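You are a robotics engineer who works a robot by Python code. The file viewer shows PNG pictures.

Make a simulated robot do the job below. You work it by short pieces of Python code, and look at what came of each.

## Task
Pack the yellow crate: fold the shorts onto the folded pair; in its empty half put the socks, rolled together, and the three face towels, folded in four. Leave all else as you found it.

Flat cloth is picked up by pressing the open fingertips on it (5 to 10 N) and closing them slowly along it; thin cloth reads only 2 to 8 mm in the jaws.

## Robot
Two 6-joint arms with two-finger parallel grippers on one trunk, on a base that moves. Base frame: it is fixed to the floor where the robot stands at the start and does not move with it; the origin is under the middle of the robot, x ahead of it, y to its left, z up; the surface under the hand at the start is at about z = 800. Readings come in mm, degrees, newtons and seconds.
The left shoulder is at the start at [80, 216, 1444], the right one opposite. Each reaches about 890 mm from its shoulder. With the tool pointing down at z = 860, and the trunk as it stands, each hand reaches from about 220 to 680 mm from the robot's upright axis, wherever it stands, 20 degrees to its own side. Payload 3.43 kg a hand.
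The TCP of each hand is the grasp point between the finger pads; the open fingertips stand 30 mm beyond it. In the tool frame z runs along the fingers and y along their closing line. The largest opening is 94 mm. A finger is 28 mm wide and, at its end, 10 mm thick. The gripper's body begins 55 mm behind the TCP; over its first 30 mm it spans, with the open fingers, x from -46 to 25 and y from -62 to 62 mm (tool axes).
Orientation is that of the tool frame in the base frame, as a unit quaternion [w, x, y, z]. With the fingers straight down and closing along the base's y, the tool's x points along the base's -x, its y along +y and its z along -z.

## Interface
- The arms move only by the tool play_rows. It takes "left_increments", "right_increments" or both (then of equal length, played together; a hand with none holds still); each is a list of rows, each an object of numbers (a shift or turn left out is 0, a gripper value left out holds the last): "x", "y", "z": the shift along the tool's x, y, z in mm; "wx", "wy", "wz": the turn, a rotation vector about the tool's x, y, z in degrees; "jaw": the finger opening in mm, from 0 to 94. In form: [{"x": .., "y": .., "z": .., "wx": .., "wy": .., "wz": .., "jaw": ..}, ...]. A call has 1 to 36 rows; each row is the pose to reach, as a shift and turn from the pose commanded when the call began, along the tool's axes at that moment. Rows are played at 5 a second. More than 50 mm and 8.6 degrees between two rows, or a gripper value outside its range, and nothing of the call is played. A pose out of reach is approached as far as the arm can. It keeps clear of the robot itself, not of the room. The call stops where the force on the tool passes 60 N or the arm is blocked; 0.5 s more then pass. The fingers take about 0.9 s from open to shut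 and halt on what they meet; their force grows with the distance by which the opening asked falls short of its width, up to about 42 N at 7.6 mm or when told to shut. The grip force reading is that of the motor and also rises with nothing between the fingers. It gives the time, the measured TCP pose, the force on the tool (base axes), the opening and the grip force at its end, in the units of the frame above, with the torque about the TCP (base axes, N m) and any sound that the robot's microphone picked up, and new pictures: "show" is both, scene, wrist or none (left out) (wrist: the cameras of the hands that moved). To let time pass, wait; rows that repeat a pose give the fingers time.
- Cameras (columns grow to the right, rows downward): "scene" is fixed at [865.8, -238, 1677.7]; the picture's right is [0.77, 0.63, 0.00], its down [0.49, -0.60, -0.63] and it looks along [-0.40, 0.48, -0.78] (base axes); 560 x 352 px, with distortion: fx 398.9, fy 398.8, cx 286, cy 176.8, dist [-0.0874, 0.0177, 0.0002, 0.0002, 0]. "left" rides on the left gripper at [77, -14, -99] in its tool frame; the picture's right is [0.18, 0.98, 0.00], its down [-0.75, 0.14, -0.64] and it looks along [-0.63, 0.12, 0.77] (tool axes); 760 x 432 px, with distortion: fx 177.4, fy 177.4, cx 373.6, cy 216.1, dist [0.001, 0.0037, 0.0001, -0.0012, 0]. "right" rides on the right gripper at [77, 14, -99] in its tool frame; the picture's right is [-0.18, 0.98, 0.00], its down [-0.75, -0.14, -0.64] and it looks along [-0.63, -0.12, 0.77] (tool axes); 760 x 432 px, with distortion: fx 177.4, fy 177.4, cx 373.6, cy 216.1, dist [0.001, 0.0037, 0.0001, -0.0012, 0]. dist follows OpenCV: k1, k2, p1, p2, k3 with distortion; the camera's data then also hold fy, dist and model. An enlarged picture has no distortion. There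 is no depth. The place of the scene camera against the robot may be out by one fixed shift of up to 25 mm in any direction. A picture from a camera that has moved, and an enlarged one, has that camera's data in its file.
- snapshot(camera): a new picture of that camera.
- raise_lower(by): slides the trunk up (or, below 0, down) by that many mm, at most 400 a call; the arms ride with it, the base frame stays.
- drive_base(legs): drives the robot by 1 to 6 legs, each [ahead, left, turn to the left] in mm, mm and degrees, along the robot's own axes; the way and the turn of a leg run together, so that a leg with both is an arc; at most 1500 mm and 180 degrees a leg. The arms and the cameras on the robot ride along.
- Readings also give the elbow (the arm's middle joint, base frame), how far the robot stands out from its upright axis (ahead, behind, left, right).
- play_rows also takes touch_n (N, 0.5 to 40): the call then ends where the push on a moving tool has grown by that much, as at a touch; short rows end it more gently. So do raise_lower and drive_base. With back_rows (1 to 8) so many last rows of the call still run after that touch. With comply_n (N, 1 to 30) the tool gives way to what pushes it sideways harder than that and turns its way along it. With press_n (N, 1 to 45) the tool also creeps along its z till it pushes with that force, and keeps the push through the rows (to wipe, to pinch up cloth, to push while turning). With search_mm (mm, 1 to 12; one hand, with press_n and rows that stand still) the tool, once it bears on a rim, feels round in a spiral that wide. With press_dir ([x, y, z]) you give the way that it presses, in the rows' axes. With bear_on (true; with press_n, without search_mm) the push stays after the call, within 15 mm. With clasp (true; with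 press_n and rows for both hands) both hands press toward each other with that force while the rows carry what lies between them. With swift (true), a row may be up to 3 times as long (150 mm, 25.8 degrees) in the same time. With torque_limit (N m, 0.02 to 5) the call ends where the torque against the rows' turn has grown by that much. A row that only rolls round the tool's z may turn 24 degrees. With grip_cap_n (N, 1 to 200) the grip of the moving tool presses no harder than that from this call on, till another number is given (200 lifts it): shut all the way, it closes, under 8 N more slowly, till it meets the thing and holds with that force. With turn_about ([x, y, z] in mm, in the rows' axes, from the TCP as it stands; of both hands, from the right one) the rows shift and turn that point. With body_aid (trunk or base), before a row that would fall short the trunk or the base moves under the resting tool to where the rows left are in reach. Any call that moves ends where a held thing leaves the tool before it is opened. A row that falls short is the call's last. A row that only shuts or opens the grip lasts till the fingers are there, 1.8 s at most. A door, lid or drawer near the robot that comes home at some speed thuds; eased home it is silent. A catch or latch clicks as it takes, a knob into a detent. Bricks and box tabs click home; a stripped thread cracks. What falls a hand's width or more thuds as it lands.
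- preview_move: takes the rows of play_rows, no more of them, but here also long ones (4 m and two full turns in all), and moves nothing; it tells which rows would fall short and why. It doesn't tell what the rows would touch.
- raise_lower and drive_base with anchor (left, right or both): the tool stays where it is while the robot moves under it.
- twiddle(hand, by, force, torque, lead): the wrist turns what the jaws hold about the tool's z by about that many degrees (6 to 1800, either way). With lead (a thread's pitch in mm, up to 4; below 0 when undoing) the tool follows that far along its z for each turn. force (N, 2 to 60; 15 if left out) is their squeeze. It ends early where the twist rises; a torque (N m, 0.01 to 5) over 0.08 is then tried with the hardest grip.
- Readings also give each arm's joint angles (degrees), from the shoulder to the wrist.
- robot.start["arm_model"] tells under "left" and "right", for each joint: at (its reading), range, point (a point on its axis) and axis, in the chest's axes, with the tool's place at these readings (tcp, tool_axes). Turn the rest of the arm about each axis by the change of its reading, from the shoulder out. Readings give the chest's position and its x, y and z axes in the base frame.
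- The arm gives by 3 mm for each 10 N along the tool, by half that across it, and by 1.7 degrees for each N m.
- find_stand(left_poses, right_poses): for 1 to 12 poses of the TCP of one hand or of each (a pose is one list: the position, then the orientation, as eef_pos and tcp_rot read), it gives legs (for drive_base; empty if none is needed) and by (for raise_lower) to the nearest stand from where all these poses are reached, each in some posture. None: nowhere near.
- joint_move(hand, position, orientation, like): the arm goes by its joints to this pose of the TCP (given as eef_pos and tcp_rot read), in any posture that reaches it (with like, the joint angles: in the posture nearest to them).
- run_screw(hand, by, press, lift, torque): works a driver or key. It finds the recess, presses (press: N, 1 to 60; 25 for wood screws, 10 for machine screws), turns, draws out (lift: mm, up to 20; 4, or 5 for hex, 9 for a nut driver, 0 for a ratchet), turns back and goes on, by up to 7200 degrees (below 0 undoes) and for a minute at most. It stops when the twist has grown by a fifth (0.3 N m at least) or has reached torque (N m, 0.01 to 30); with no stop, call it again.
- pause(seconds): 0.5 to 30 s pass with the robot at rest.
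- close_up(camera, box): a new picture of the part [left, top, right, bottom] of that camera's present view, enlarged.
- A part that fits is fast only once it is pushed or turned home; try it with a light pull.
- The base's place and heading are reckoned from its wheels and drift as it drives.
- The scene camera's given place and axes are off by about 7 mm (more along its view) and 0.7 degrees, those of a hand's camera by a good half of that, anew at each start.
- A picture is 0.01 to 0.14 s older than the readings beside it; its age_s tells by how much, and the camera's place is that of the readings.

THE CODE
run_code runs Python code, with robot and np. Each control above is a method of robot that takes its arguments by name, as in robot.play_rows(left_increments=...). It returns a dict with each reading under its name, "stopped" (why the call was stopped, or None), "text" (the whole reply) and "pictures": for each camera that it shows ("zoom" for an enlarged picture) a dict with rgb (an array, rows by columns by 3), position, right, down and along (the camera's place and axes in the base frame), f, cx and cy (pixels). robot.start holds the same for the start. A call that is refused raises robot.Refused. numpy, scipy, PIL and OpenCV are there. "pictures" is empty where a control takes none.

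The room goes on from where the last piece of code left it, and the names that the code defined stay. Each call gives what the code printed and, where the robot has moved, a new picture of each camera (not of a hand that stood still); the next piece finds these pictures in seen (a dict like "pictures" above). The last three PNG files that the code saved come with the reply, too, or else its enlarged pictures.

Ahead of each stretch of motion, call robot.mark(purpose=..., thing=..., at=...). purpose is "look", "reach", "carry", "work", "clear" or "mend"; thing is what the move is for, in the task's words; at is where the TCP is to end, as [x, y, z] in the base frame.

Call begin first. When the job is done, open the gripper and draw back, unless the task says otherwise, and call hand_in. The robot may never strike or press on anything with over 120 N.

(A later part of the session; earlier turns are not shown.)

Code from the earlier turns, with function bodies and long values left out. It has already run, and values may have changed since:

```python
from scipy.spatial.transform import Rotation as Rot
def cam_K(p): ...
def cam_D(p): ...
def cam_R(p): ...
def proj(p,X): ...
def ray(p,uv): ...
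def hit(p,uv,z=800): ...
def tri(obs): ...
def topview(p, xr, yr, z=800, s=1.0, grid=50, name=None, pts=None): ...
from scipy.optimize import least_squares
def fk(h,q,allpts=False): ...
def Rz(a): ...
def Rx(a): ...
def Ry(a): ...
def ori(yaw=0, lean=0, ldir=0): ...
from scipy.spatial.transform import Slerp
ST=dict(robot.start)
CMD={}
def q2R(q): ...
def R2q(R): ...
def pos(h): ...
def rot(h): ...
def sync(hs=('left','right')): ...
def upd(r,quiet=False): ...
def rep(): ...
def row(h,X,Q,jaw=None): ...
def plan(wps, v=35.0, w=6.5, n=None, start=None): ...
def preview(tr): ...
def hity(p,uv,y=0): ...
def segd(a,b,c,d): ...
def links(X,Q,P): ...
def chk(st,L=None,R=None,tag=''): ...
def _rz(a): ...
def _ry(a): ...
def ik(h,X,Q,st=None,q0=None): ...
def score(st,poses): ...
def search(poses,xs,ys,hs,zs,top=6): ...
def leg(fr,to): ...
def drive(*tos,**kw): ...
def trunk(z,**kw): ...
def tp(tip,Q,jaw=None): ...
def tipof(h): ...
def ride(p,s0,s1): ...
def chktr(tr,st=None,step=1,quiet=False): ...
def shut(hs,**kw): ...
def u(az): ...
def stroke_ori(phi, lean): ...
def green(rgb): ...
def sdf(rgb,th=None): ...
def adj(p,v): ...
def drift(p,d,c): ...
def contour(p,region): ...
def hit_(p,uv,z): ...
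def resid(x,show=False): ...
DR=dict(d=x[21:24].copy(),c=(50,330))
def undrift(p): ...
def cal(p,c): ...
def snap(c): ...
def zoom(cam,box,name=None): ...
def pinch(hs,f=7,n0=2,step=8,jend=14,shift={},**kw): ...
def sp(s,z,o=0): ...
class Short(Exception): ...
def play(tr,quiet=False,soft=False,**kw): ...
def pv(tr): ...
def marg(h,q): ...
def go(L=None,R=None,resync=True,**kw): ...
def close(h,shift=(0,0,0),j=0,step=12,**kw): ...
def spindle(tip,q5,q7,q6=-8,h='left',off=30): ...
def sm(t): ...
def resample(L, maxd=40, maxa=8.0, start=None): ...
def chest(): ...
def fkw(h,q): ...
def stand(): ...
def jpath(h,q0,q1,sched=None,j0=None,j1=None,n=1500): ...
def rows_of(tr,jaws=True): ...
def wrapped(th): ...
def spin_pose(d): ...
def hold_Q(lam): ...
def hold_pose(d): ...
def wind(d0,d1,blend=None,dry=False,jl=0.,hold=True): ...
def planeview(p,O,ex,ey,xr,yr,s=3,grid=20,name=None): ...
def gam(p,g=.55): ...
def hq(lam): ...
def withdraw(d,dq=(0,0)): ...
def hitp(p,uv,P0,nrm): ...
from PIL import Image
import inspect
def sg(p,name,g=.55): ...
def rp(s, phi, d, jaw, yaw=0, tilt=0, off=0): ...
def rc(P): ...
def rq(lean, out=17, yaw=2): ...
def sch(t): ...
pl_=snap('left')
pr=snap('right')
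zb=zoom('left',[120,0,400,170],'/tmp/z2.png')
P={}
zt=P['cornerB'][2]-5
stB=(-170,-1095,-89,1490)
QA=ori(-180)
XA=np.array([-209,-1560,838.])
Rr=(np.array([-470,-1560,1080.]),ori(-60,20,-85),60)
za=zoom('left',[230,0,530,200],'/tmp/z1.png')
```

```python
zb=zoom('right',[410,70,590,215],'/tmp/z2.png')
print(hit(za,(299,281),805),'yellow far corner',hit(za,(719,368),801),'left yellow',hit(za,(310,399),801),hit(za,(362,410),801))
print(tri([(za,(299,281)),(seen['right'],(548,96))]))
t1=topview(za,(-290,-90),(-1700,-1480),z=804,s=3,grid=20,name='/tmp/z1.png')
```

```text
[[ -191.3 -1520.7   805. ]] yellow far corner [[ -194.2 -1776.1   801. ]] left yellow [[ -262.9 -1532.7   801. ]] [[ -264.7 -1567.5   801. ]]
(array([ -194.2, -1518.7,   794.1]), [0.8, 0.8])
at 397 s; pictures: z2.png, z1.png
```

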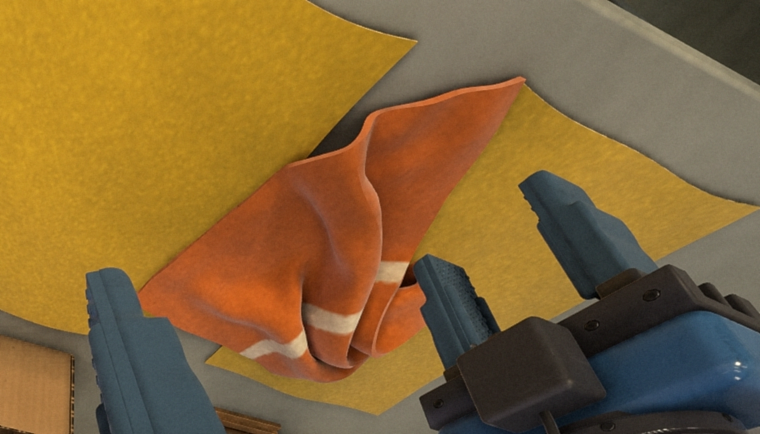

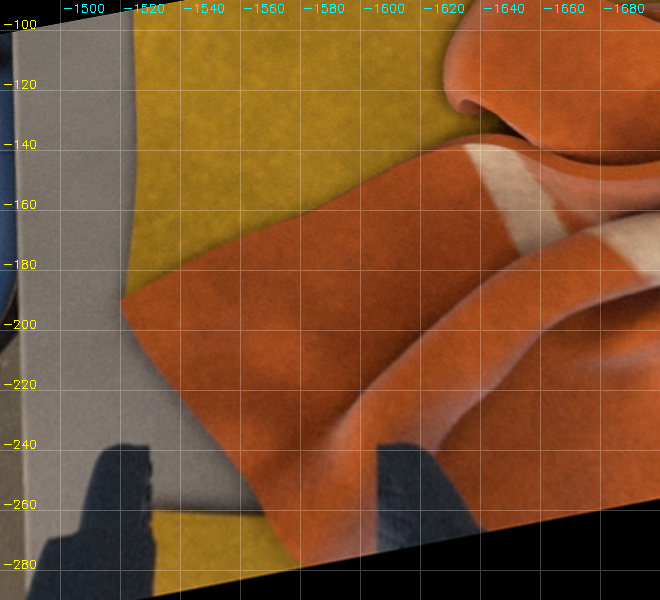

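```python
XA=np.array([-209,-1559,839.])
robot.mark(purpose='reach',thing='face towel (orange)',at=XA.tolist())
go(L=[(XA,QA,42)],v=25,quiet=True)
pinch(['left'],f=7,n0=4,shift={'left':[0,-8,0]},grip_cap_n=200)
robot.mark(purpose='carry',thing='face towel (orange)',at=[-205,-1575,900])
go(L=[(np.array([-205,-1575,900.]),QA,0)],v=20)
zb=zoom('right',[400,60,600,215],'/tmp/z2.png')
```

```text
t 401.1 stop: None | stand (-172.4, -1095.1, -88.99149672346456, 1489.9)
  left [-208.9, -1567.1, 834.1] z [0.0, -0.0, -1.0] y [0.0, -1.0, 0.0] F [-0.6, 3.0, 6.6] jaw 4.8 11.6 q [-33.7, 23.6, 0.0, 48.3, 0.0, -71.9, -57.1]
  right [-468.9, -1558.0, 1081.2] z [0.03, -0.34, -0.94] y [0.87, 0.47, -0.14] F [-1.2, -0.3, 0.4] jaw 59.8 0.2 q [16.9, 0.0, 0.0, 123.8, 7.2, -105.1, -42.8]
N 5 margin(deg,joint,row) {'left': (26.5, 0, 0)} clear (271, 4) elbow z 1128 max dq 5 q end {'left': [-33, 20, 0, 66, 0, -86, -58]}
t 402.5 stop: None | stand (-172.4, -1096.5, -88.99149672346456, 1489.8)
  left [-204.8, -1574.8, 897.2] z [0.0, -0.0, -1.0] y [0.0, -1.0, 0.0] F [-0.6, 0.8, -1.9] jaw 4.8 10.9 q [-32.9, 20.1, 0.0, 65.8, -0.1, -85.8, -58.0]
  right [-468.8, -1559.0, 1080.9] z [0.03, -0.34, -0.94] y [0.87, 0.47, -0.14] F [-0.2, 0.3, 0.5] jaw 59.8 0.1 q [16.9, 0.1, 0.0, 123.8, 7.2, -105.1, -42.8]
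at 402 s; pictures: scene, left, z2.png
```

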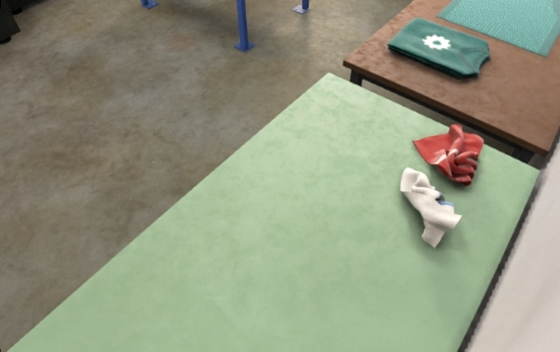

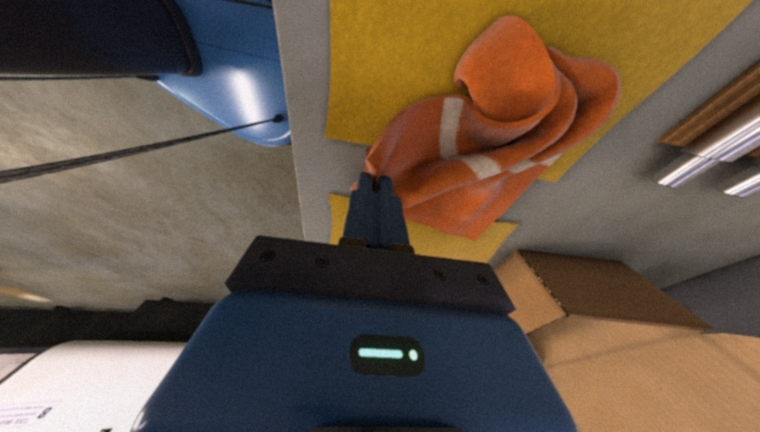

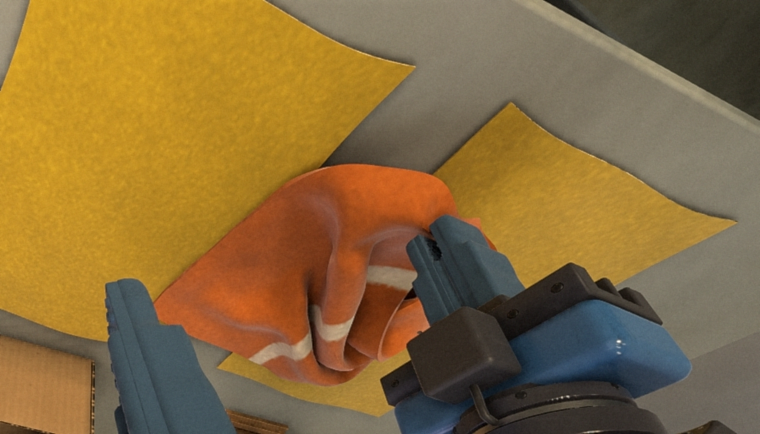

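```python
def rw(p,st=None):
    st=st or stand();return np.array([st[0],st[1],0])+Rz(st[2])@np.array(p,float)
def rQ(Q,st=None):
    st=st or stand();return Rz(st[2])@Q
LH=(rw([510,50,1295]),rQ(ori(-100,52,-10)),0)
RH=(rw([420,-190,1030]),rQ(ori(50,88,50)),60)
chk(stand(),L=LH,R=RH)
WL=[(np.array([-180,-1615,1040.]),rQ(ori(-92,12,0)),0),(np.array([-145,-1620,1190.]),rQ(ori(-96,36,-5)),0),LH]
WR=[(rw([455,-290,1070]),rQ(ori(35,35,25)),60),(rw([435,-240,1045]),rQ(ori(44,64,42)),60),RH]
robot.mark(purpose='carry',thing='face towel (orange)',at=LH[0].round().tolist())
go(L=WL,R=WR,v=30)
```

```text
l: [-27, 16, 139, -14, -103, -83] e0 m8(j3) elb[-14, -1292, 1151] | r: [32, -15, 95, 89, -82, -100] e0 m33(j5) elb[-356, -1129, 1130] | clear 380
N 16 margin(deg,joint,row) {'left': (8.3, 3, 15), 'right': (10.9, 5, 0)} clear (271, 0) elbow z 1126 max dq 7 q end {'left': [-27, 16, 0, 139, -14, -103, -83], 'right': [32, -15, 0, 95, 89, -82, -100]}
t 406.2 stop: None | stand (-172.2, -1096.3, -88.99149672346456, 1489.8)
  left [-113.8, -1607.8, 1294.9] z [-0.13, -0.77, -0.62] y [-0.1, -0.61, 0.79] F [-0.3, 0.5, -0.6] jaw 4.1 9.5 q [-26.6, 16.0, 0.0, 138.3, -13.1, -103.4, -82.7]
  right [-355.4, -1520.0, 1030.5] z [0.78, -0.63, -0.03] y [0.63, 0.78, -0.0] F [-2.9, 0.7, -0.7] jaw 59.8 0.1 q [32.3, -15.0, 0.0, 94.8, 89.4, -82.3, -100.3]
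at 406 s; pictures: scene, right, left
```

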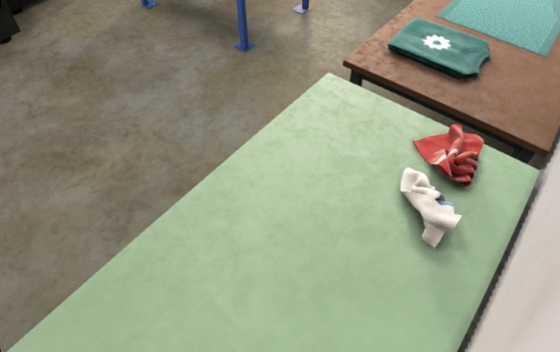

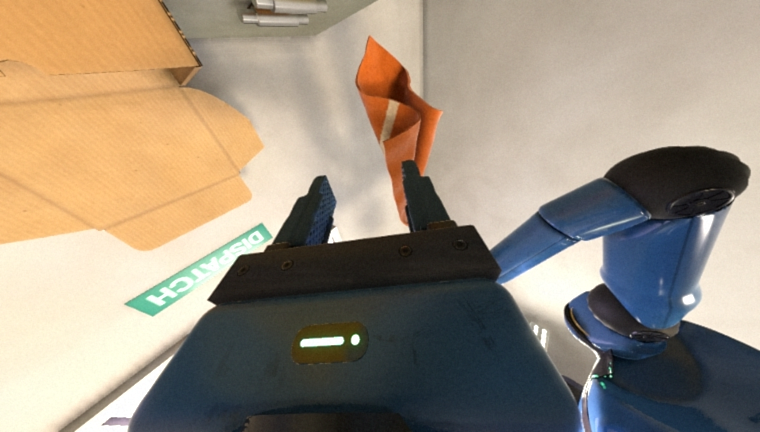

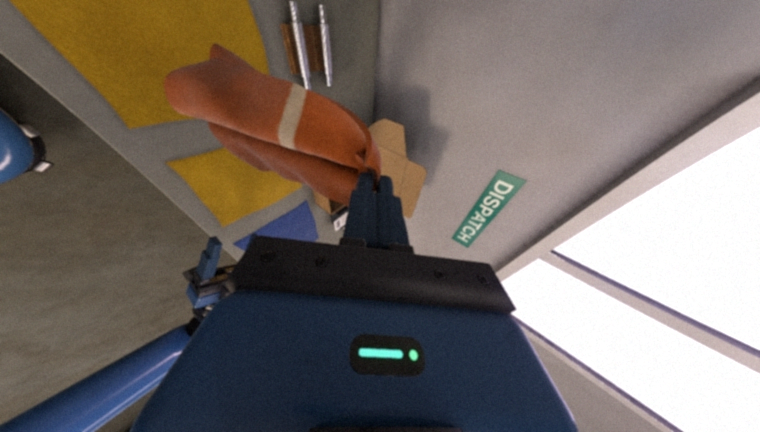

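```python
robot.mark(purpose='carry',thing='face towel (orange)',at=[510,110,1295])
r=drive((-250,-700,-55),(-190,-250,-12),(0,60,0))
print(DR)
```

```text
t 414.3 stop: None | stand (27.9, 54.6, -3.233224294195457, 1489.8)
  left [542.1, 75.3, 1294.4] z [0.76, -0.18, -0.62] y [0.6, -0.14, 0.79] F [-0.9, 0.1, 0.7] jaw 4.1 9.1 q [-26.6, 16.0, 0.0, 138.4, -13.1, -103.4, -82.8]
  right [435.8, -159.9, 1029.9] z [0.68, 0.73, -0.04] y [-0.73, 0.68, -0.0] F [-0.2, -1.6, 0.0] jaw 59.8 0.0 q [32.4, -15.1, 0.0, 94.8, 89.3, -82.5, -100.3]
{'d': array([-8.9,  2. ,  1. ]), 'c': (50, 330)}
at 414 s; pictures: scene, right, left
```

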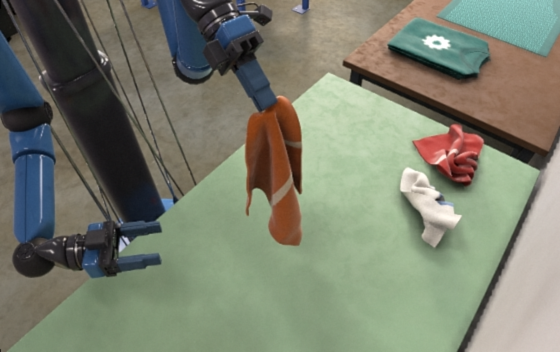

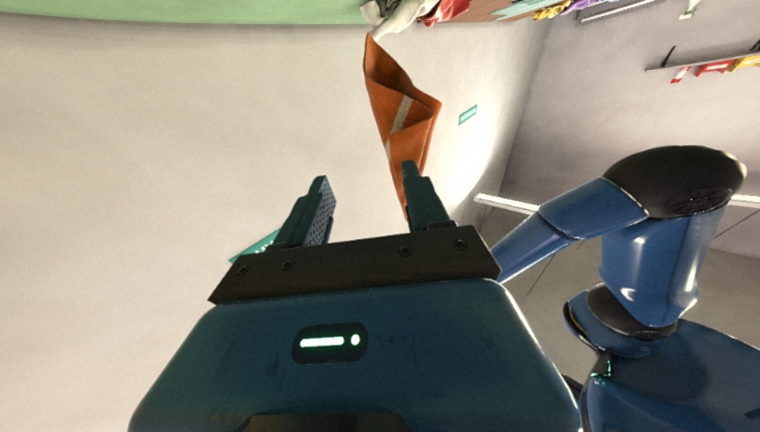

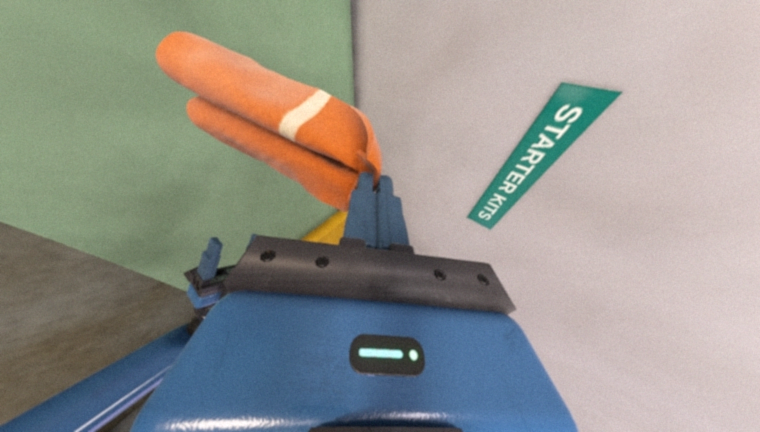

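```python
import types
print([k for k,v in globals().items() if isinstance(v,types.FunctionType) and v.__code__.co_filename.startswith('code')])
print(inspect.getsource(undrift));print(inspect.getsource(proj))
from PIL import ImageDraw
def tipc(h):
    X,Q=pos(h),rot(h);j=ST[h+'_grip_width']/2
    return np.array([X+Q@np.array([sx*14,sy*(j+t),30]) for sy in(1,-1) for sx,t in((1,0),(1,10),(-1,10),(-1,0))])
def mark_img(p,pts,name,col=(0,255,255)):
    im=Image.fromarray(p['rgb']);d=ImageDraw.Draw(im)
    for i,(a,b) in enumerate(proj(p,pts)): d.ellipse([a-2,b-2,a+2,b+2],outline=col);d.text((a+3,b-4),str(i),fill=(255,255,0))
    im.save(name)
zs1=zoom('scene',[100,205,193,275]);mark_img(zs1,tipc('right'),'/tmp/z1.png')
zs2=zoom('scene',[220,70,313,128]);mark_img(zs2,tipc('left'),'/tmp/z2.png')
print(proj(zs1,tipc('right')).round(),proj(zs2,tipc('left')).round())
```

```text
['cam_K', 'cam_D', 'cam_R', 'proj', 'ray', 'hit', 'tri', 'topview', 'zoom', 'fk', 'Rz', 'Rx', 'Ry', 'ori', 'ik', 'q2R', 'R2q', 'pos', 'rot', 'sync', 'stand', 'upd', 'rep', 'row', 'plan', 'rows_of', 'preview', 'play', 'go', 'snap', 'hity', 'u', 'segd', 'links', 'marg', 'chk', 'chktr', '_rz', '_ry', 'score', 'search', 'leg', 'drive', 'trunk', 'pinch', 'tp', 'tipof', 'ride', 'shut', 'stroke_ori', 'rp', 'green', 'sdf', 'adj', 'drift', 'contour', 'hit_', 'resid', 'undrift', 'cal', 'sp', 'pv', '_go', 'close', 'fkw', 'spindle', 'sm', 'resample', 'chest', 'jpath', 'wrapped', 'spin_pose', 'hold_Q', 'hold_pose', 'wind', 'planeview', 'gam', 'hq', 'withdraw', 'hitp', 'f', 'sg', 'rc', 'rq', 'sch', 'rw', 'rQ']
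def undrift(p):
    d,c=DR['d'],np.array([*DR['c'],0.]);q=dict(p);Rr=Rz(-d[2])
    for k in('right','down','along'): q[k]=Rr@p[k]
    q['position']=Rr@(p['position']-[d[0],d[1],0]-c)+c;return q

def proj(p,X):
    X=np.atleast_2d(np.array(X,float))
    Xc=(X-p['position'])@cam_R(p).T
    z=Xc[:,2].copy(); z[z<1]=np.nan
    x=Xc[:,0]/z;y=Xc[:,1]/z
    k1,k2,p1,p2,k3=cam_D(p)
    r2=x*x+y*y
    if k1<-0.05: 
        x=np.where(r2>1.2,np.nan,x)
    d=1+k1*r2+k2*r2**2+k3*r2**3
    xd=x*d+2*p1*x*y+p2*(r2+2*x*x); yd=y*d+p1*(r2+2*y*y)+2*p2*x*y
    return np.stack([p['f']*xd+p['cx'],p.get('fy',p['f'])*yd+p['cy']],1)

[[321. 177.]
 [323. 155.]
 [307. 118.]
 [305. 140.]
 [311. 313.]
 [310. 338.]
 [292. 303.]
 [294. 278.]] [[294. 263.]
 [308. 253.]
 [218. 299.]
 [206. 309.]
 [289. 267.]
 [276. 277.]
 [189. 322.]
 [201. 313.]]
at 417 s; pictures: z1.png, z2.png
```

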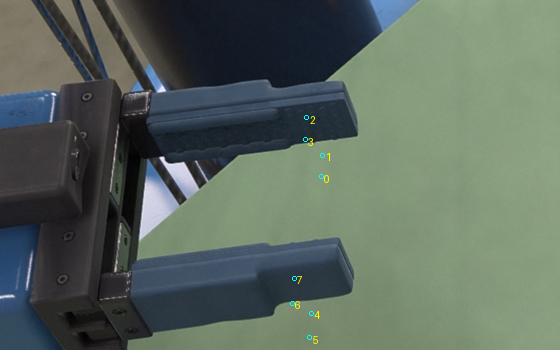

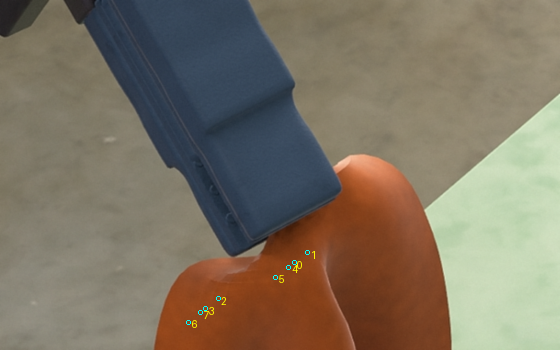

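```python
def redrift(p,d0,c0):
    # undo the old undrift -> picture in room frame
    c=np.array([*c0,0.]);q=dict(p);Rr=Rz(d0[2])
    for k in('right','down','along'): q[k]=Rr@p[k]
    q['position']=Rr@(p['position']-c)+c+[d0[0],d0[1],0];return q
def fitdr(obs):
    # obs: [(scene picture (with present DR), X (n,3), uv (n,2))]
    d0,c0=DR['d'].copy(),DR['c'];raw=[(redrift(p,d0,c0),np.array(X,float),np.array(uv,float)) for p,X,uv in obs]
    def f(v):
        DR['d']=v;return np.concatenate([((proj(undrift(p),X)-uv)/p['f']*800).ravel() for p,X,uv in raw]+[[(v[2]-d0[2])*.7]])
    r=least_squares(f,d0);DR['d']=r.x;print('DR',r.x.round(2),'res mm',f(r.x).round(1))
fitdr([(zs1,tipc('right')[[0,2,3,7,6,5]],[(358,136),(341,80),(342,100),(338,238),(336,260),(353,294)]),(zs2,tipc('left')[[1,2,6]],[(342,190),(250,238),(228,256)])])
zs=zoom('scene',[150,85,410,255],'/tmp/z1.png')
zr=zoom('right',[270,20,530,190],'/tmp/z2.png')
```

```text
DR [-25.4   9.8   2.7] res mm [-0.9  1.1  0.3 -0.1 -0.3  0.4 -0.3 -1.2  0.3 -0.5 -0.3  0.1 -0.2 -0.3  2.1 -1.1 -1.   1.5  1.2]
at 420 s; pictures: z1.png, z2.png
```

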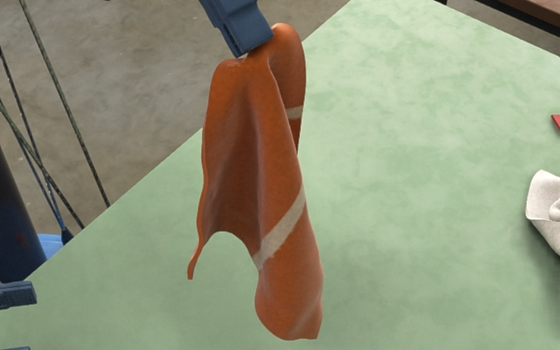

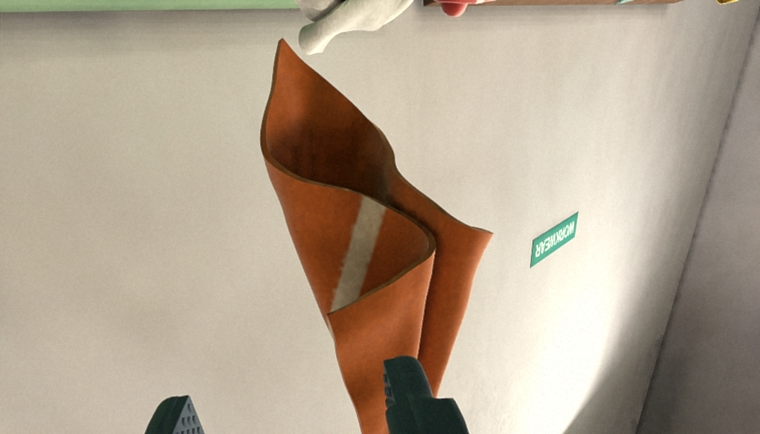

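```python
def ctri(p1,uv,p2,poly):
    # point uv in p1 against a polyline in p2 -> best 3D point
    poly=np.array(poly,float);pts=np.concatenate([np.linspace(a,b,25) for a,b in zip(poly,poly[1:])]);best=None
    for q in pts:
        X,e=tri([(p1,uv),(p2,tuple(q))])
        if best is None or e[0]<best[1]: best=(X,e[0],q.round())
    return best
B=tri([(zs,(190,279)),(zr,(329,314))]);print('B',B,'tip',tipof('left').round())
print('C',tri([(zs,(318,338)),(zr,(282,39))]))
eBC=[(191,278),(196,257),(206,238),(220,231),(238,236),(252,255),(258,275),(256,305),(266,328),(290,338),(318,338)]
for uv in [(370,295),(410,270),(435,246),(385,203),(320,183),(263,150)]: print('BC',uv,ctri(zr,uv,zs,eBC))
eAB=[(189,278),(189,262),(199,235),(199,200),(203,165),(203,130),(210,90),(217,64)]
for uv in [(335,345),(338,370),(350,410),(358,432)]: print('AB',uv,ctri(zr,uv,zs,eAB))
z3=zoom('scene',[215,165,308,225],'/tmp/z1.png');z4=zoom('right',[340,85,466,175],'/tmp/z2.png')
```

```text
B (array([ 548.3,  -19.4, 1042.7]), [0.4, 0.4]) tip [ 565.   70. 1276.]
C (array([639.2,  67.7, 904.5]), [1.7, 1.7])
BC (370, 295) (array([ 534.6,    3.7, 1038.2]), 0.0, array([196., 259.]))
BC (410, 270) (array([ 523.4,   30.1, 1031.3]), 0.0, array([205., 240.]))
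BC (435, 246) (array([ 520.6,   50.7, 1022.2]), 2.1, array([218., 232.]))
BC (385, 203) (array([559.6,  58.8, 999.1]), 0.0, array([252., 257.]))
BC (320, 183) (array([586.8,  29.9, 980.9]), 0.1, array([256., 299.]))
BC (263, 150) (array([624.9,  22.4, 958.3]), 0.1, array([282., 335.]))
AB (335, 345) (array([ 548.6,  -18.4, 1062.1]), 0.1, array([189., 267.]))
AB (338, 370) (array([ 551.5,  -16.2, 1080.1]), 0.1, array([191., 256.]))
AB (350, 410) (array([ 556. ,   -5.5, 1116.1]), 0.1, array([199., 228.]))
AB (358, 432) (array([ 554.9,   -1.6, 1136.4]), 0.0, array([199., 210.]))
at 422 s; pictures: z1.png, z2.png
```

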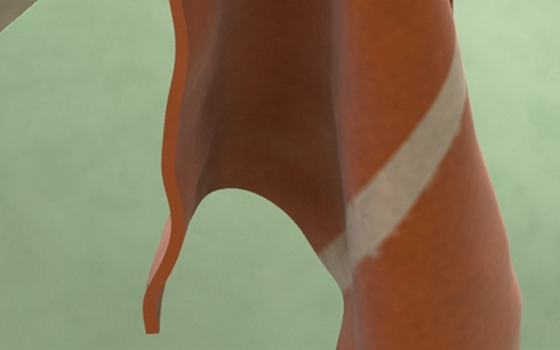

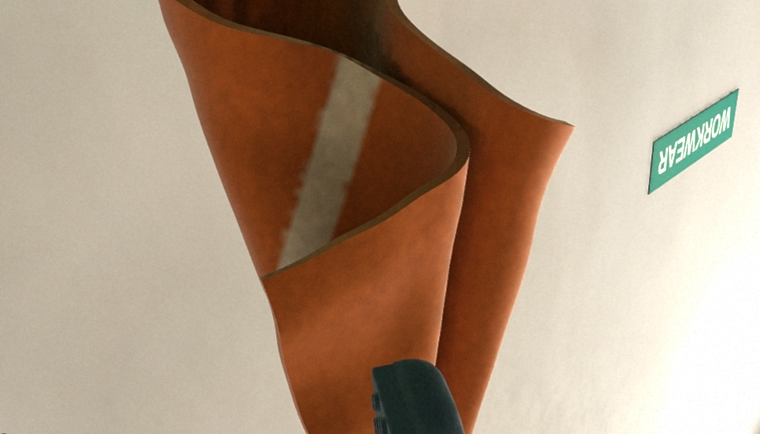

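```python
def frame(z,x):
    z=np.array(z,float);z/=np.linalg.norm(z);x=np.array(x,float);x=x-z*(x@z);x/=np.linalg.norm(x);return np.c_[x,np.cross(z,x),z]
Bp=np.array([548.3,-19.4,1042.7]);eab=np.array([.08,.15,.985]);ebc=np.array([-.49,.85,-.19])
Qg=frame([np.cos(np.radians(102)),np.sin(np.radians(102)),-.2],-eab)
grip=Bp+eab*19+ebc*13          # middle of the gripped patch
Xg=grip-Qg[:,2]*17
chk(stand(),R=(Xg,Qg));chk(stand(),R=(Xg-Qg[:,2]*55,Qg))
Qm=frame([np.cos(np.radians(92)),np.sin(np.radians(92)),-.2],-eab)
robot.mark(purpose='reach',thing='face towel (orange)',at=Xg.round().tolist())
go(R=[(Xg-Qg[:,2]*60+[-8,0,0],Qm,56),(Xg,Qg,50)],v=28)
z3=zoom('scene',[190,150,330,240],'/tmp/z1.png');z4=zoom('right',[250,60,500,230],'/tmp/z2.png')
```

```text
r: [3, 25, 59, 76, -106, -94] e0 m9(j5) elb[279, -185, 1176] | 
 r: [9, 28, 55, 75, -112, -96] e0 m3(j5) elb[296, -207, 1189] | 
N 11 margin(deg,joint,row) {'right': (8.7, 5, 10)} clear (313, 10) elbow z 1126 max dq 6 q end {'right': [3, 25, 0, 59, 76, -106, -94]}
t 424.9 stop: None | stand (26.9, 52.4, -3.2503855180110874, 1489.8)
  left [541.1, 73.2, 1294.8] z [0.76, -0.18, -0.62] y [0.6, -0.14, 0.79] F [-0.5, 0.4, 0.1] jaw 4.1 9.3 q [-26.6, 16.0, 0.0, 138.4, -13.1, -103.4, -82.8]
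  right [545.7, -23.5, 1062.8] z [-0.21, 0.96, -0.2] y [-0.98, -0.19, 0.1] F [-0.1, -0.9, -0.9] jaw 51.0 0.1 q [2.9, 24.7, 0.0, 58.9, 76.1, -106.4, -94.2]
at 425 s; pictures: scene, right, z1.png, z2.png
```

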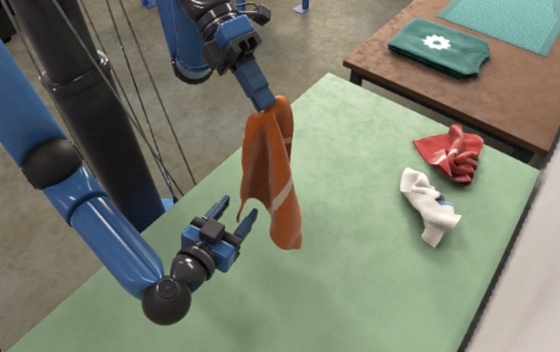

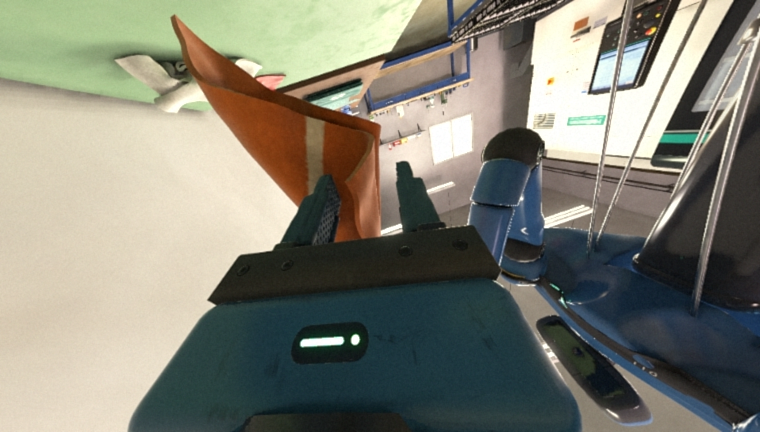

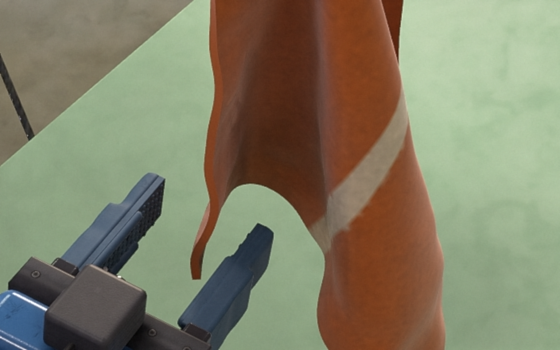

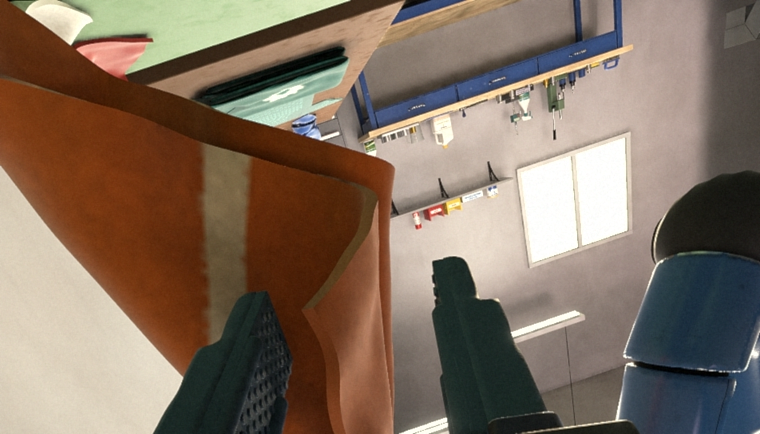

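```python
Bn,e=tri([(z3,(196,279)),(z4,(305,310))]);loc=rot('right').T@(Bn-pos('right'));print(Bn,e,loc.round(1))
assert -8<loc[2]<14 and 8<loc[0]<32
r=robot.play_rows(right_increments=[{'jaw':30.},{'jaw':0.},{'jaw':0.}],grip_cap_n=200);upd(r);sync(['right']);CMD['right'][2]=0.
CMD['left'][2]=0.
def sheet(x,z,yc,sep,lean,yl=-112,yr=90,dzl=-8):
    return tp([x,yc+sep/2,z+dzl],ori(yl,lean,0),0),tp([x,yc-sep/2,z],ori(yr,lean,0),0)
L1_,R1_=sheet(480,1140,40,218,35)
tl,tr_=tipof('left'),tipof('right');print(tl,tr_,np.linalg.norm(tl-tr_))
QL0,QR0=rot('left'),rot('right');WL=[];WR=[]
v0=tl-tr_;c0=(tl+tr_)/2;v1=(L1_[0]+30*L1_[1][:,2])-(R1_[0]+30*R1_[1][:,2]);c1=np.array([480,40,1136.])
rv=np.cross(v0,v1);rv=rv/np.linalg.norm(rv)*np.arccos(v0@v1/np.linalg.norm(v0)/np.linalg.norm(v1))
for t in (.25,.5,.75,1):
    v=Rot.from_rotvec(rv*t).apply(v0/np.linalg.norm(v0))*(np.linalg.norm(v0)*(1-t)+np.linalg.norm(v1)*t);c=c0+(c1-c0)*t
    WL.append(tp(c+v/2,Slerp([0,1],Rot.from_matrix([QL0,L1_[1]]))(t).as_matrix(),0));WR.append(tp(c-v/2,Slerp([0,1],Rot.from_matrix([QR0,R1_[1]]))(t).as_matrix(),0))
go(L=WL,R=WR,dry=True)
```

```text
[ 553.8  -18.6 1044.4] [0.3, 0.3] [ 16.4 -10.8   6.7]
t 427.3 stop: None | stand (27.0, 52.8, -3.2446651747891506, 1489.8)
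  left [541.2, 73.5, 1294.7] z [0.76, -0.18, -0.62] y [0.6, -0.15, 0.78] F [-0.6, 0.6, 0.1] jaw 4.1 9.4 q [-26.6, 16.0, 0.0, 138.4, -13.1, -103.4, -82.8]
  right [545.8, -22.6, 1063.1] z [-0.21, 0.96, -0.2] y [-0.98, -0.19, 0.11] F [0.0, -1.2, -1.8] jaw 6.1 41.9 q [2.8, 24.6, 0.0, 59.0, 76.2, -106.3, -94.0]
[ 564.1   68.  1276.1] [ 539.6    6.2 1057.2] 228.78827804634025
N 16 margin(deg,joint,row) {'left': (3.8, 3, 8), 'right': (8.3, 3, 15)} clear (218, 15) elbow z 1126 max dq 9 q end {'left': [-24, -5, 0, 140, -15, -103, -93], 'right': [-25, -2, 0, 139, -12, -103, -75]}
every row is in reach
at 427 s; pictures: scene, right
```

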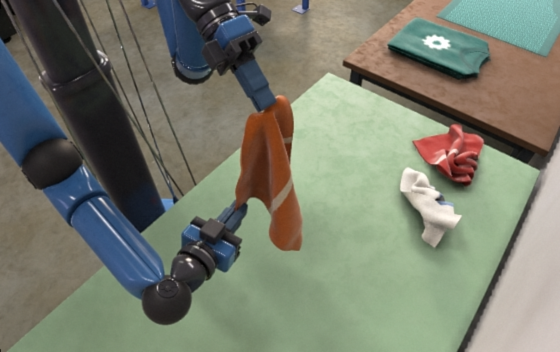

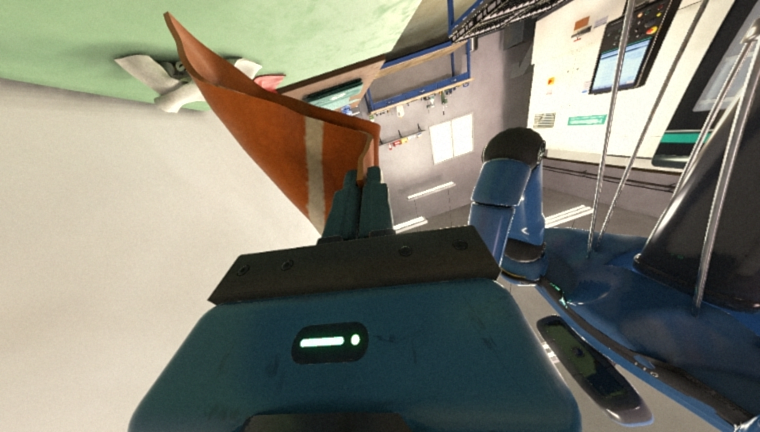

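```python
for t,w1,w2 in zip((.25,.5,.75,1),WL,WR): w1[0][0]+=25*min(1,t*2);w2[0][0]+=25*min(1,t*2)
robot.mark(purpose='work',thing='face towel (orange)',at=WR[-1][0].round().tolist())
go(L=WL,R=WR)
z3=zoom('scene',[170,100,400,300],'/tmp/z1.png')
```

```text
N 16 margin(deg,joint,row) {'left': (7.5, 3, 4), 'right': (8.9, 5, 0)} clear (218, 15) elbow z 1126 max dq 9 q end {'left': [-21, -2, 0, 137, -14, -102, -95], 'right': [-23, 1, 0, 135, -11, -103, -76]}
t 431.0 stop: None | stand (27.1, 52.9, -3.2503855180110874, 1489.8)
  left [487.7, 149.0, 1156.4] z [0.58, 0.0, -0.82] y [0.76, -0.38, 0.53] F [-0.3, 0.1, 1.2] jaw 4.1 8.9 q [-21.4, -2.0, 0.0, 136.8, -14.4, -101.9, -94.4]
  right [487.6, -69.5, 1164.4] z [0.57, -0.0, -0.82] y [-0.82, 0.0, -0.57] F [-0.4, 0.2, -1.2] jaw 3.1 42.1 q [-22.8, 1.5, 0.0, 134.8, -11.4, -102.9, -76.1]
at 431 s; pictures: scene, right, left, z1.png
```

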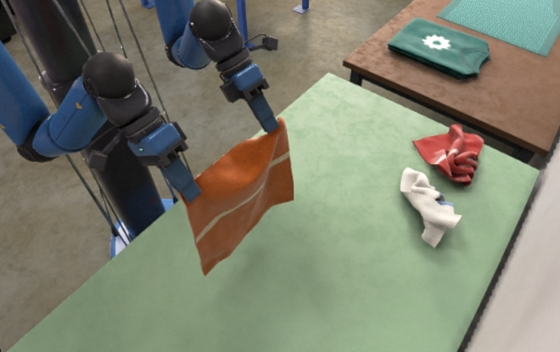

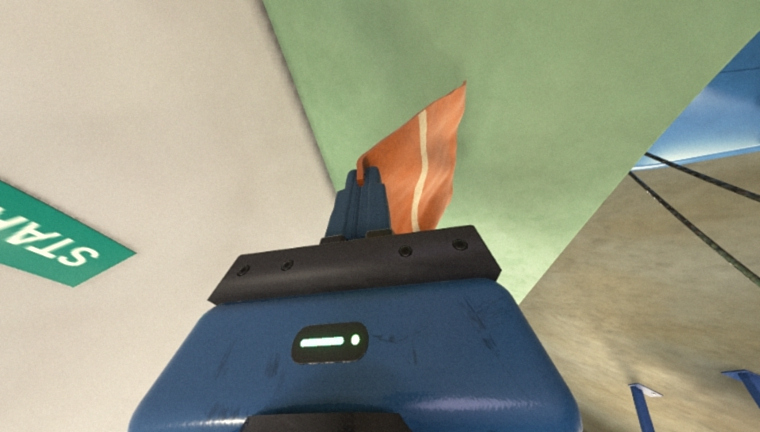

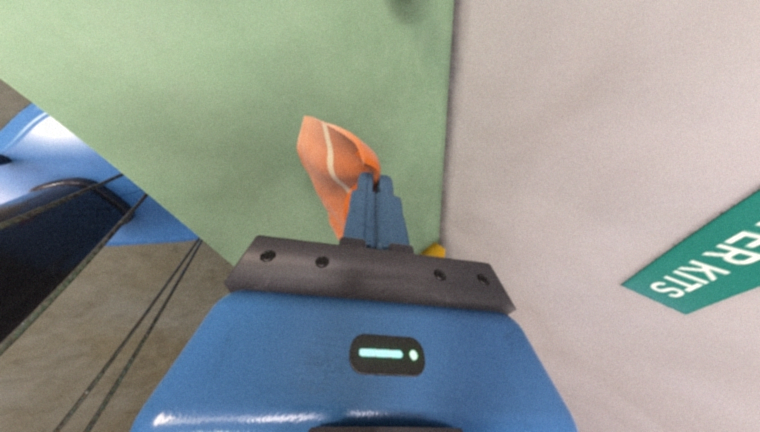

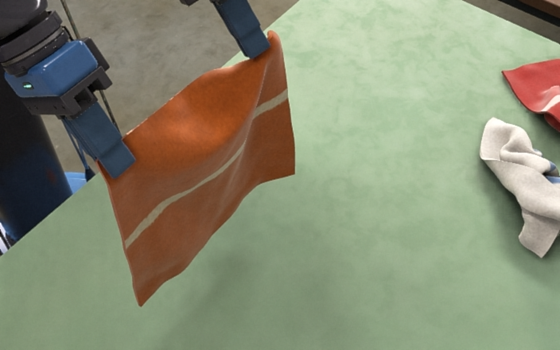

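```python
pl_=snap('left');pr=snap('right')
C,e=tri([(z3,(140,306)),(pr,(465,81))]);D,e2=tri([(z3,(295,174)),(pl_,(304,116))])
print(C,e,D,e2,np.linalg.norm(C-D),tipof('left').round(),tipof('right').round())
print('left drop',np.linalg.norm(D-tipof('left')),'right drop',np.linalg.norm(C-tipof('right')))
zl=zoom('left',[280,100,440,250],'/tmp/z1.png');zs=zoom('scene',[235,95,328,153],'/tmp/z2.png');zr=zoom('right',[330,70,490,240],'/tmp/z3.png')
```

```text
[500.2 -96.2 869.4] [0.9, 0.9] [538.4 186.4 875.6] [1.9, 1.9] 285.2375150642005 [ 505.  149. 1132.] [ 505.  -70. 1140.]
left drop 261.1295226132465 right drop 271.7078472025436
at 433 s; pictures: z1.png, z2.png, z3.png
```

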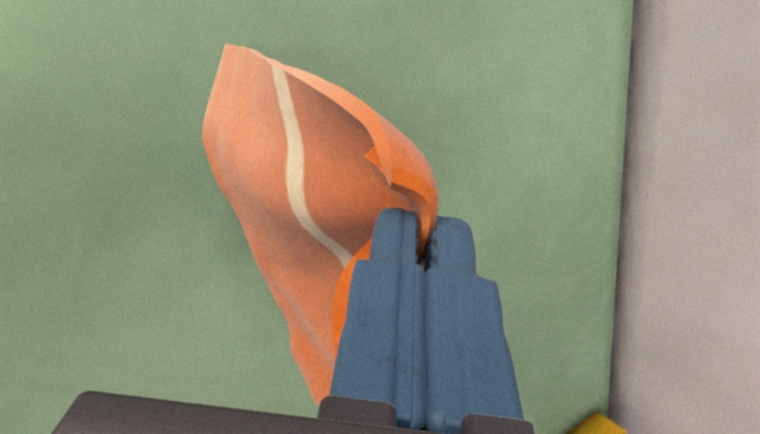

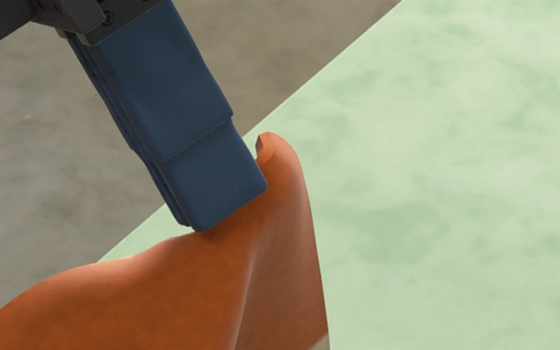

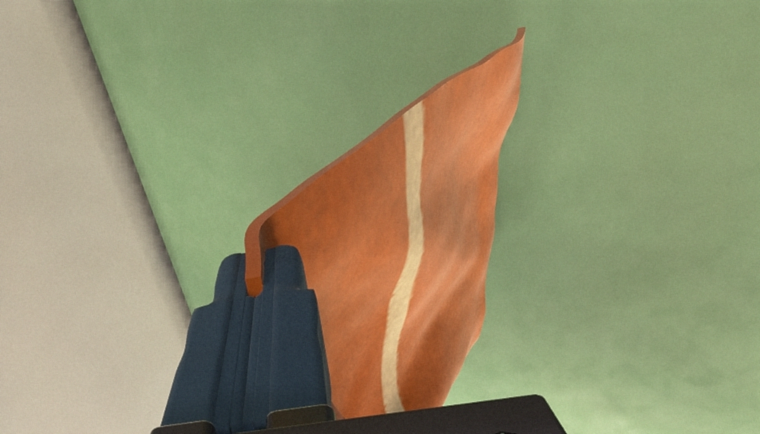

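```python
def lay(pts,yc,sep,yl=-112,yr=90,dzl=-8):
    WL=[];WR=[]
    for x,z,lean in pts:
        a,b=sheet(x,z,yc,sep,lean,yl,yr,dzl);WL.append(a);WR.append(b)
    return WL,WR
WL,WR=lay([(470,1090,28),(478,1068,24),(515,1048,20),(565,1003,14),(640,928,8)],40,222,dzl=-10)
robot.mark(purpose='work',thing='face towel (orange)',at=WR[-1][0].round().tolist())
go(L=WL,R=WR,v=22)
z3=zoom('scene',[200,150,400,330],'/tmp/z1.png')
```

```text
N 16 margin(deg,joint,row) {'left': (9.7, 3, 1), 'right': (11.3, 3, 1)} clear (218, 0) elbow z 1126 max dq 7 q end {'left': [-10, 24, 0, 68, -2, -85, -99], 'right': [-14, 28, 0, 64, -1, -84, -79]}
t 437.3 stop: None | stand (26.9, 52.9, -3.2446651747891506, 1489.8)
  left [635.4, 150.1, 947.8] z [0.14, -0.01, -0.99] y [0.92, -0.37, 0.13] F [-0.7, 0.6, -0.9] jaw 3.7 8.5 q [-9.7, 24.2, 0.0, 68.3, -1.4, -84.7, -98.8]
  right [637.3, -70.1, 957.9] z [0.14, 0.0, -0.99] y [-0.99, -0.0, -0.14] F [-1.5, 1.0, -0.6] jaw 3.1 42.2 q [-13.8, 28.3, 0.0, 63.4, -1.3, -83.8, -79.6]
at 437 s; pictures: scene, right, left, z1.png
```

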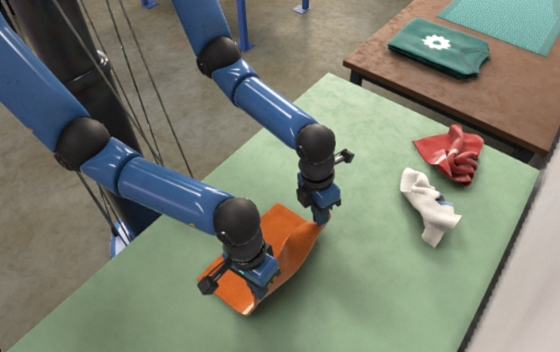

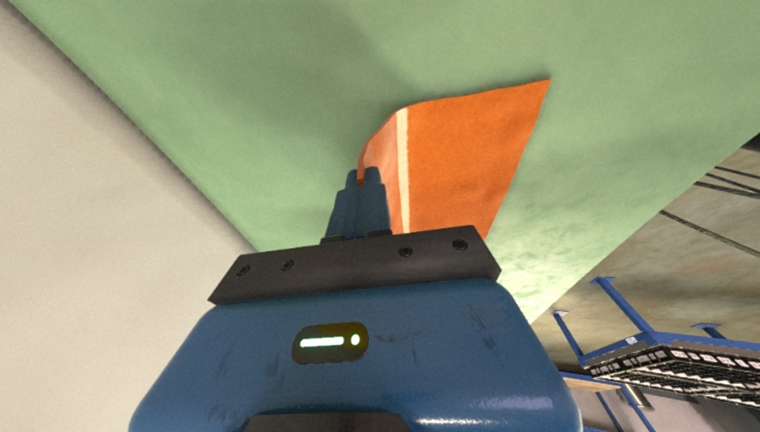

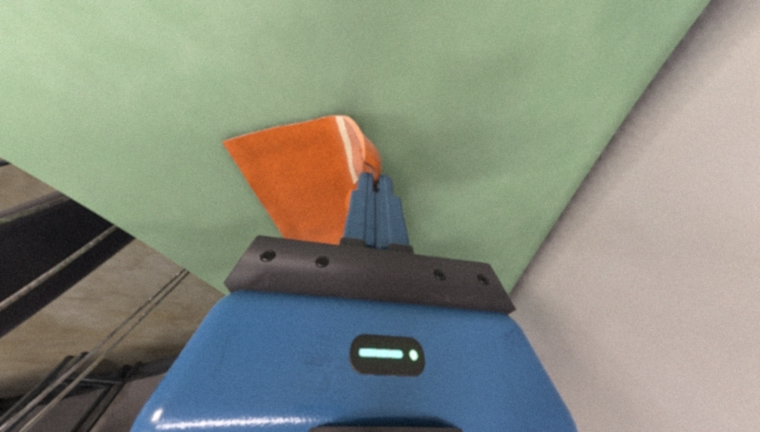

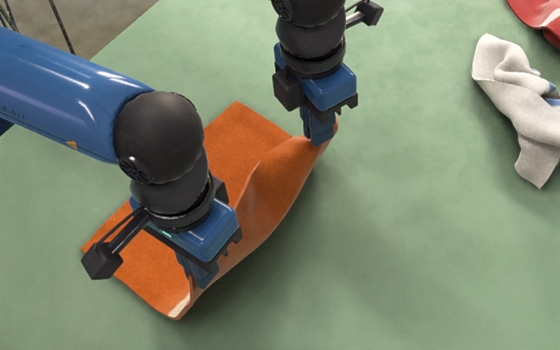

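```python
pl_=snap('left');pr=snap('right')
C=hit(pr,(550,80),804)[0];D=hit(pl_,(223,142),804)[0]
print('C',C,hit(z3,(80,252),804),'D',D,hit(z3,(236,100),804),np.linalg.norm(C-D))
print('stripe R',hit(pr,(408,107),808),'stripe L',hit(pl_,(335,116),808))
zr=zoom('right',[330,130,430,230],'/tmp/z3.png')
```

```text
C [461.9 -98.2 804. ] [[ 464.3 -100.6  804. ]] D [477. 193. 804.] [[478.9 197.7 804. ]] 291.59123786561213
stripe R [[605.2 -98.3 808. ]] stripe L [[616.3 191.8 808. ]]
at 437 s; pictures: z3.png
```

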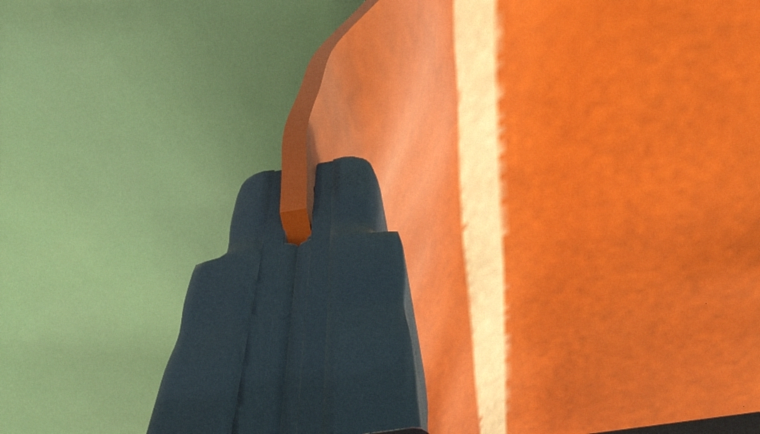

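```python
def back(tR,tL,leanL=8,ylf=-128,yaw=-3):
    a,b=tipof('right'),tipof('left');WL=[];WR=[]
    yl0=np.degrees(np.arctan2(rot('left')[1,1],rot('left')[0,1]))-90
    for fx,h,lr in ((.33,1.0,20),(.66,.70,34),(.89,.30,44),(1,0,48)):
        pR=a+(tR-a)*fx;pR[2]=tR[2]+(a[2]-tR[2])*h;pL=b+(tL-b)*fx;pL[2]=tL[2]+(b[2]-tL[2])*h
        WR.append(tp(pR,ori(90+yaw*fx,lr,yaw),0));WL.append(tp(pL,ori(yl0+(ylf-yl0)*fx,min(lr,leanL+(1-fx)*40) if leanL<40 else lr,yaw),0))
    return WL,WR
WL,WR=back(np.array([488,-83,818.]),np.array([510.5,143,814.]))
robot.mark(purpose='work',thing='face towel (orange)',at=WR[-1][0].round().tolist())
go(L=WL,R=WR,v=20,w=5)
z3=zoom('scene',[170,170,370,330],'/tmp/z1.png');zl=zoom('left',[230,60,530,250],'/tmp/z2.png');zr=zoom('right',[200,60,500,250],'/tmp/z3.png')
```

```text
N 13 margin(deg,joint,row) {'left': (30.8, 5, 0), 'right': (31.3, 5, 0)} clear (221, 0) elbow z 1126 max dq 8 q end {'left': [-15, 5, 0, 76, -2, -73, -109], 'right': [-26, -13, 0, 81, -41, -30, -35]}
t 441.2 stop: None | stand (26.7, 52.8, -3.2446651747891506, 1489.8)
  left [506.6, 143.6, 843.8] z [0.14, -0.0, -0.99] y [0.78, -0.62, 0.12] F [-2.4, -1.5, 1.1] jaw 3.7 8.1 q [-15.1, 5.1, 0.0, 76.0, -2.5, -73.1, -109.0]
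  right [465.3, -82.6, 837.1] z [0.75, -0.04, -0.67] y [-0.66, 0.03, -0.75] F [0.0, -1.5, 0.7] jaw 2.7 42.3 q [-26.3, -12.6, 0.0, 80.3, -42.4, -29.3, -33.4]
at 441 s; pictures: scene, right, left, z1.png, z2.png, z3.png
```

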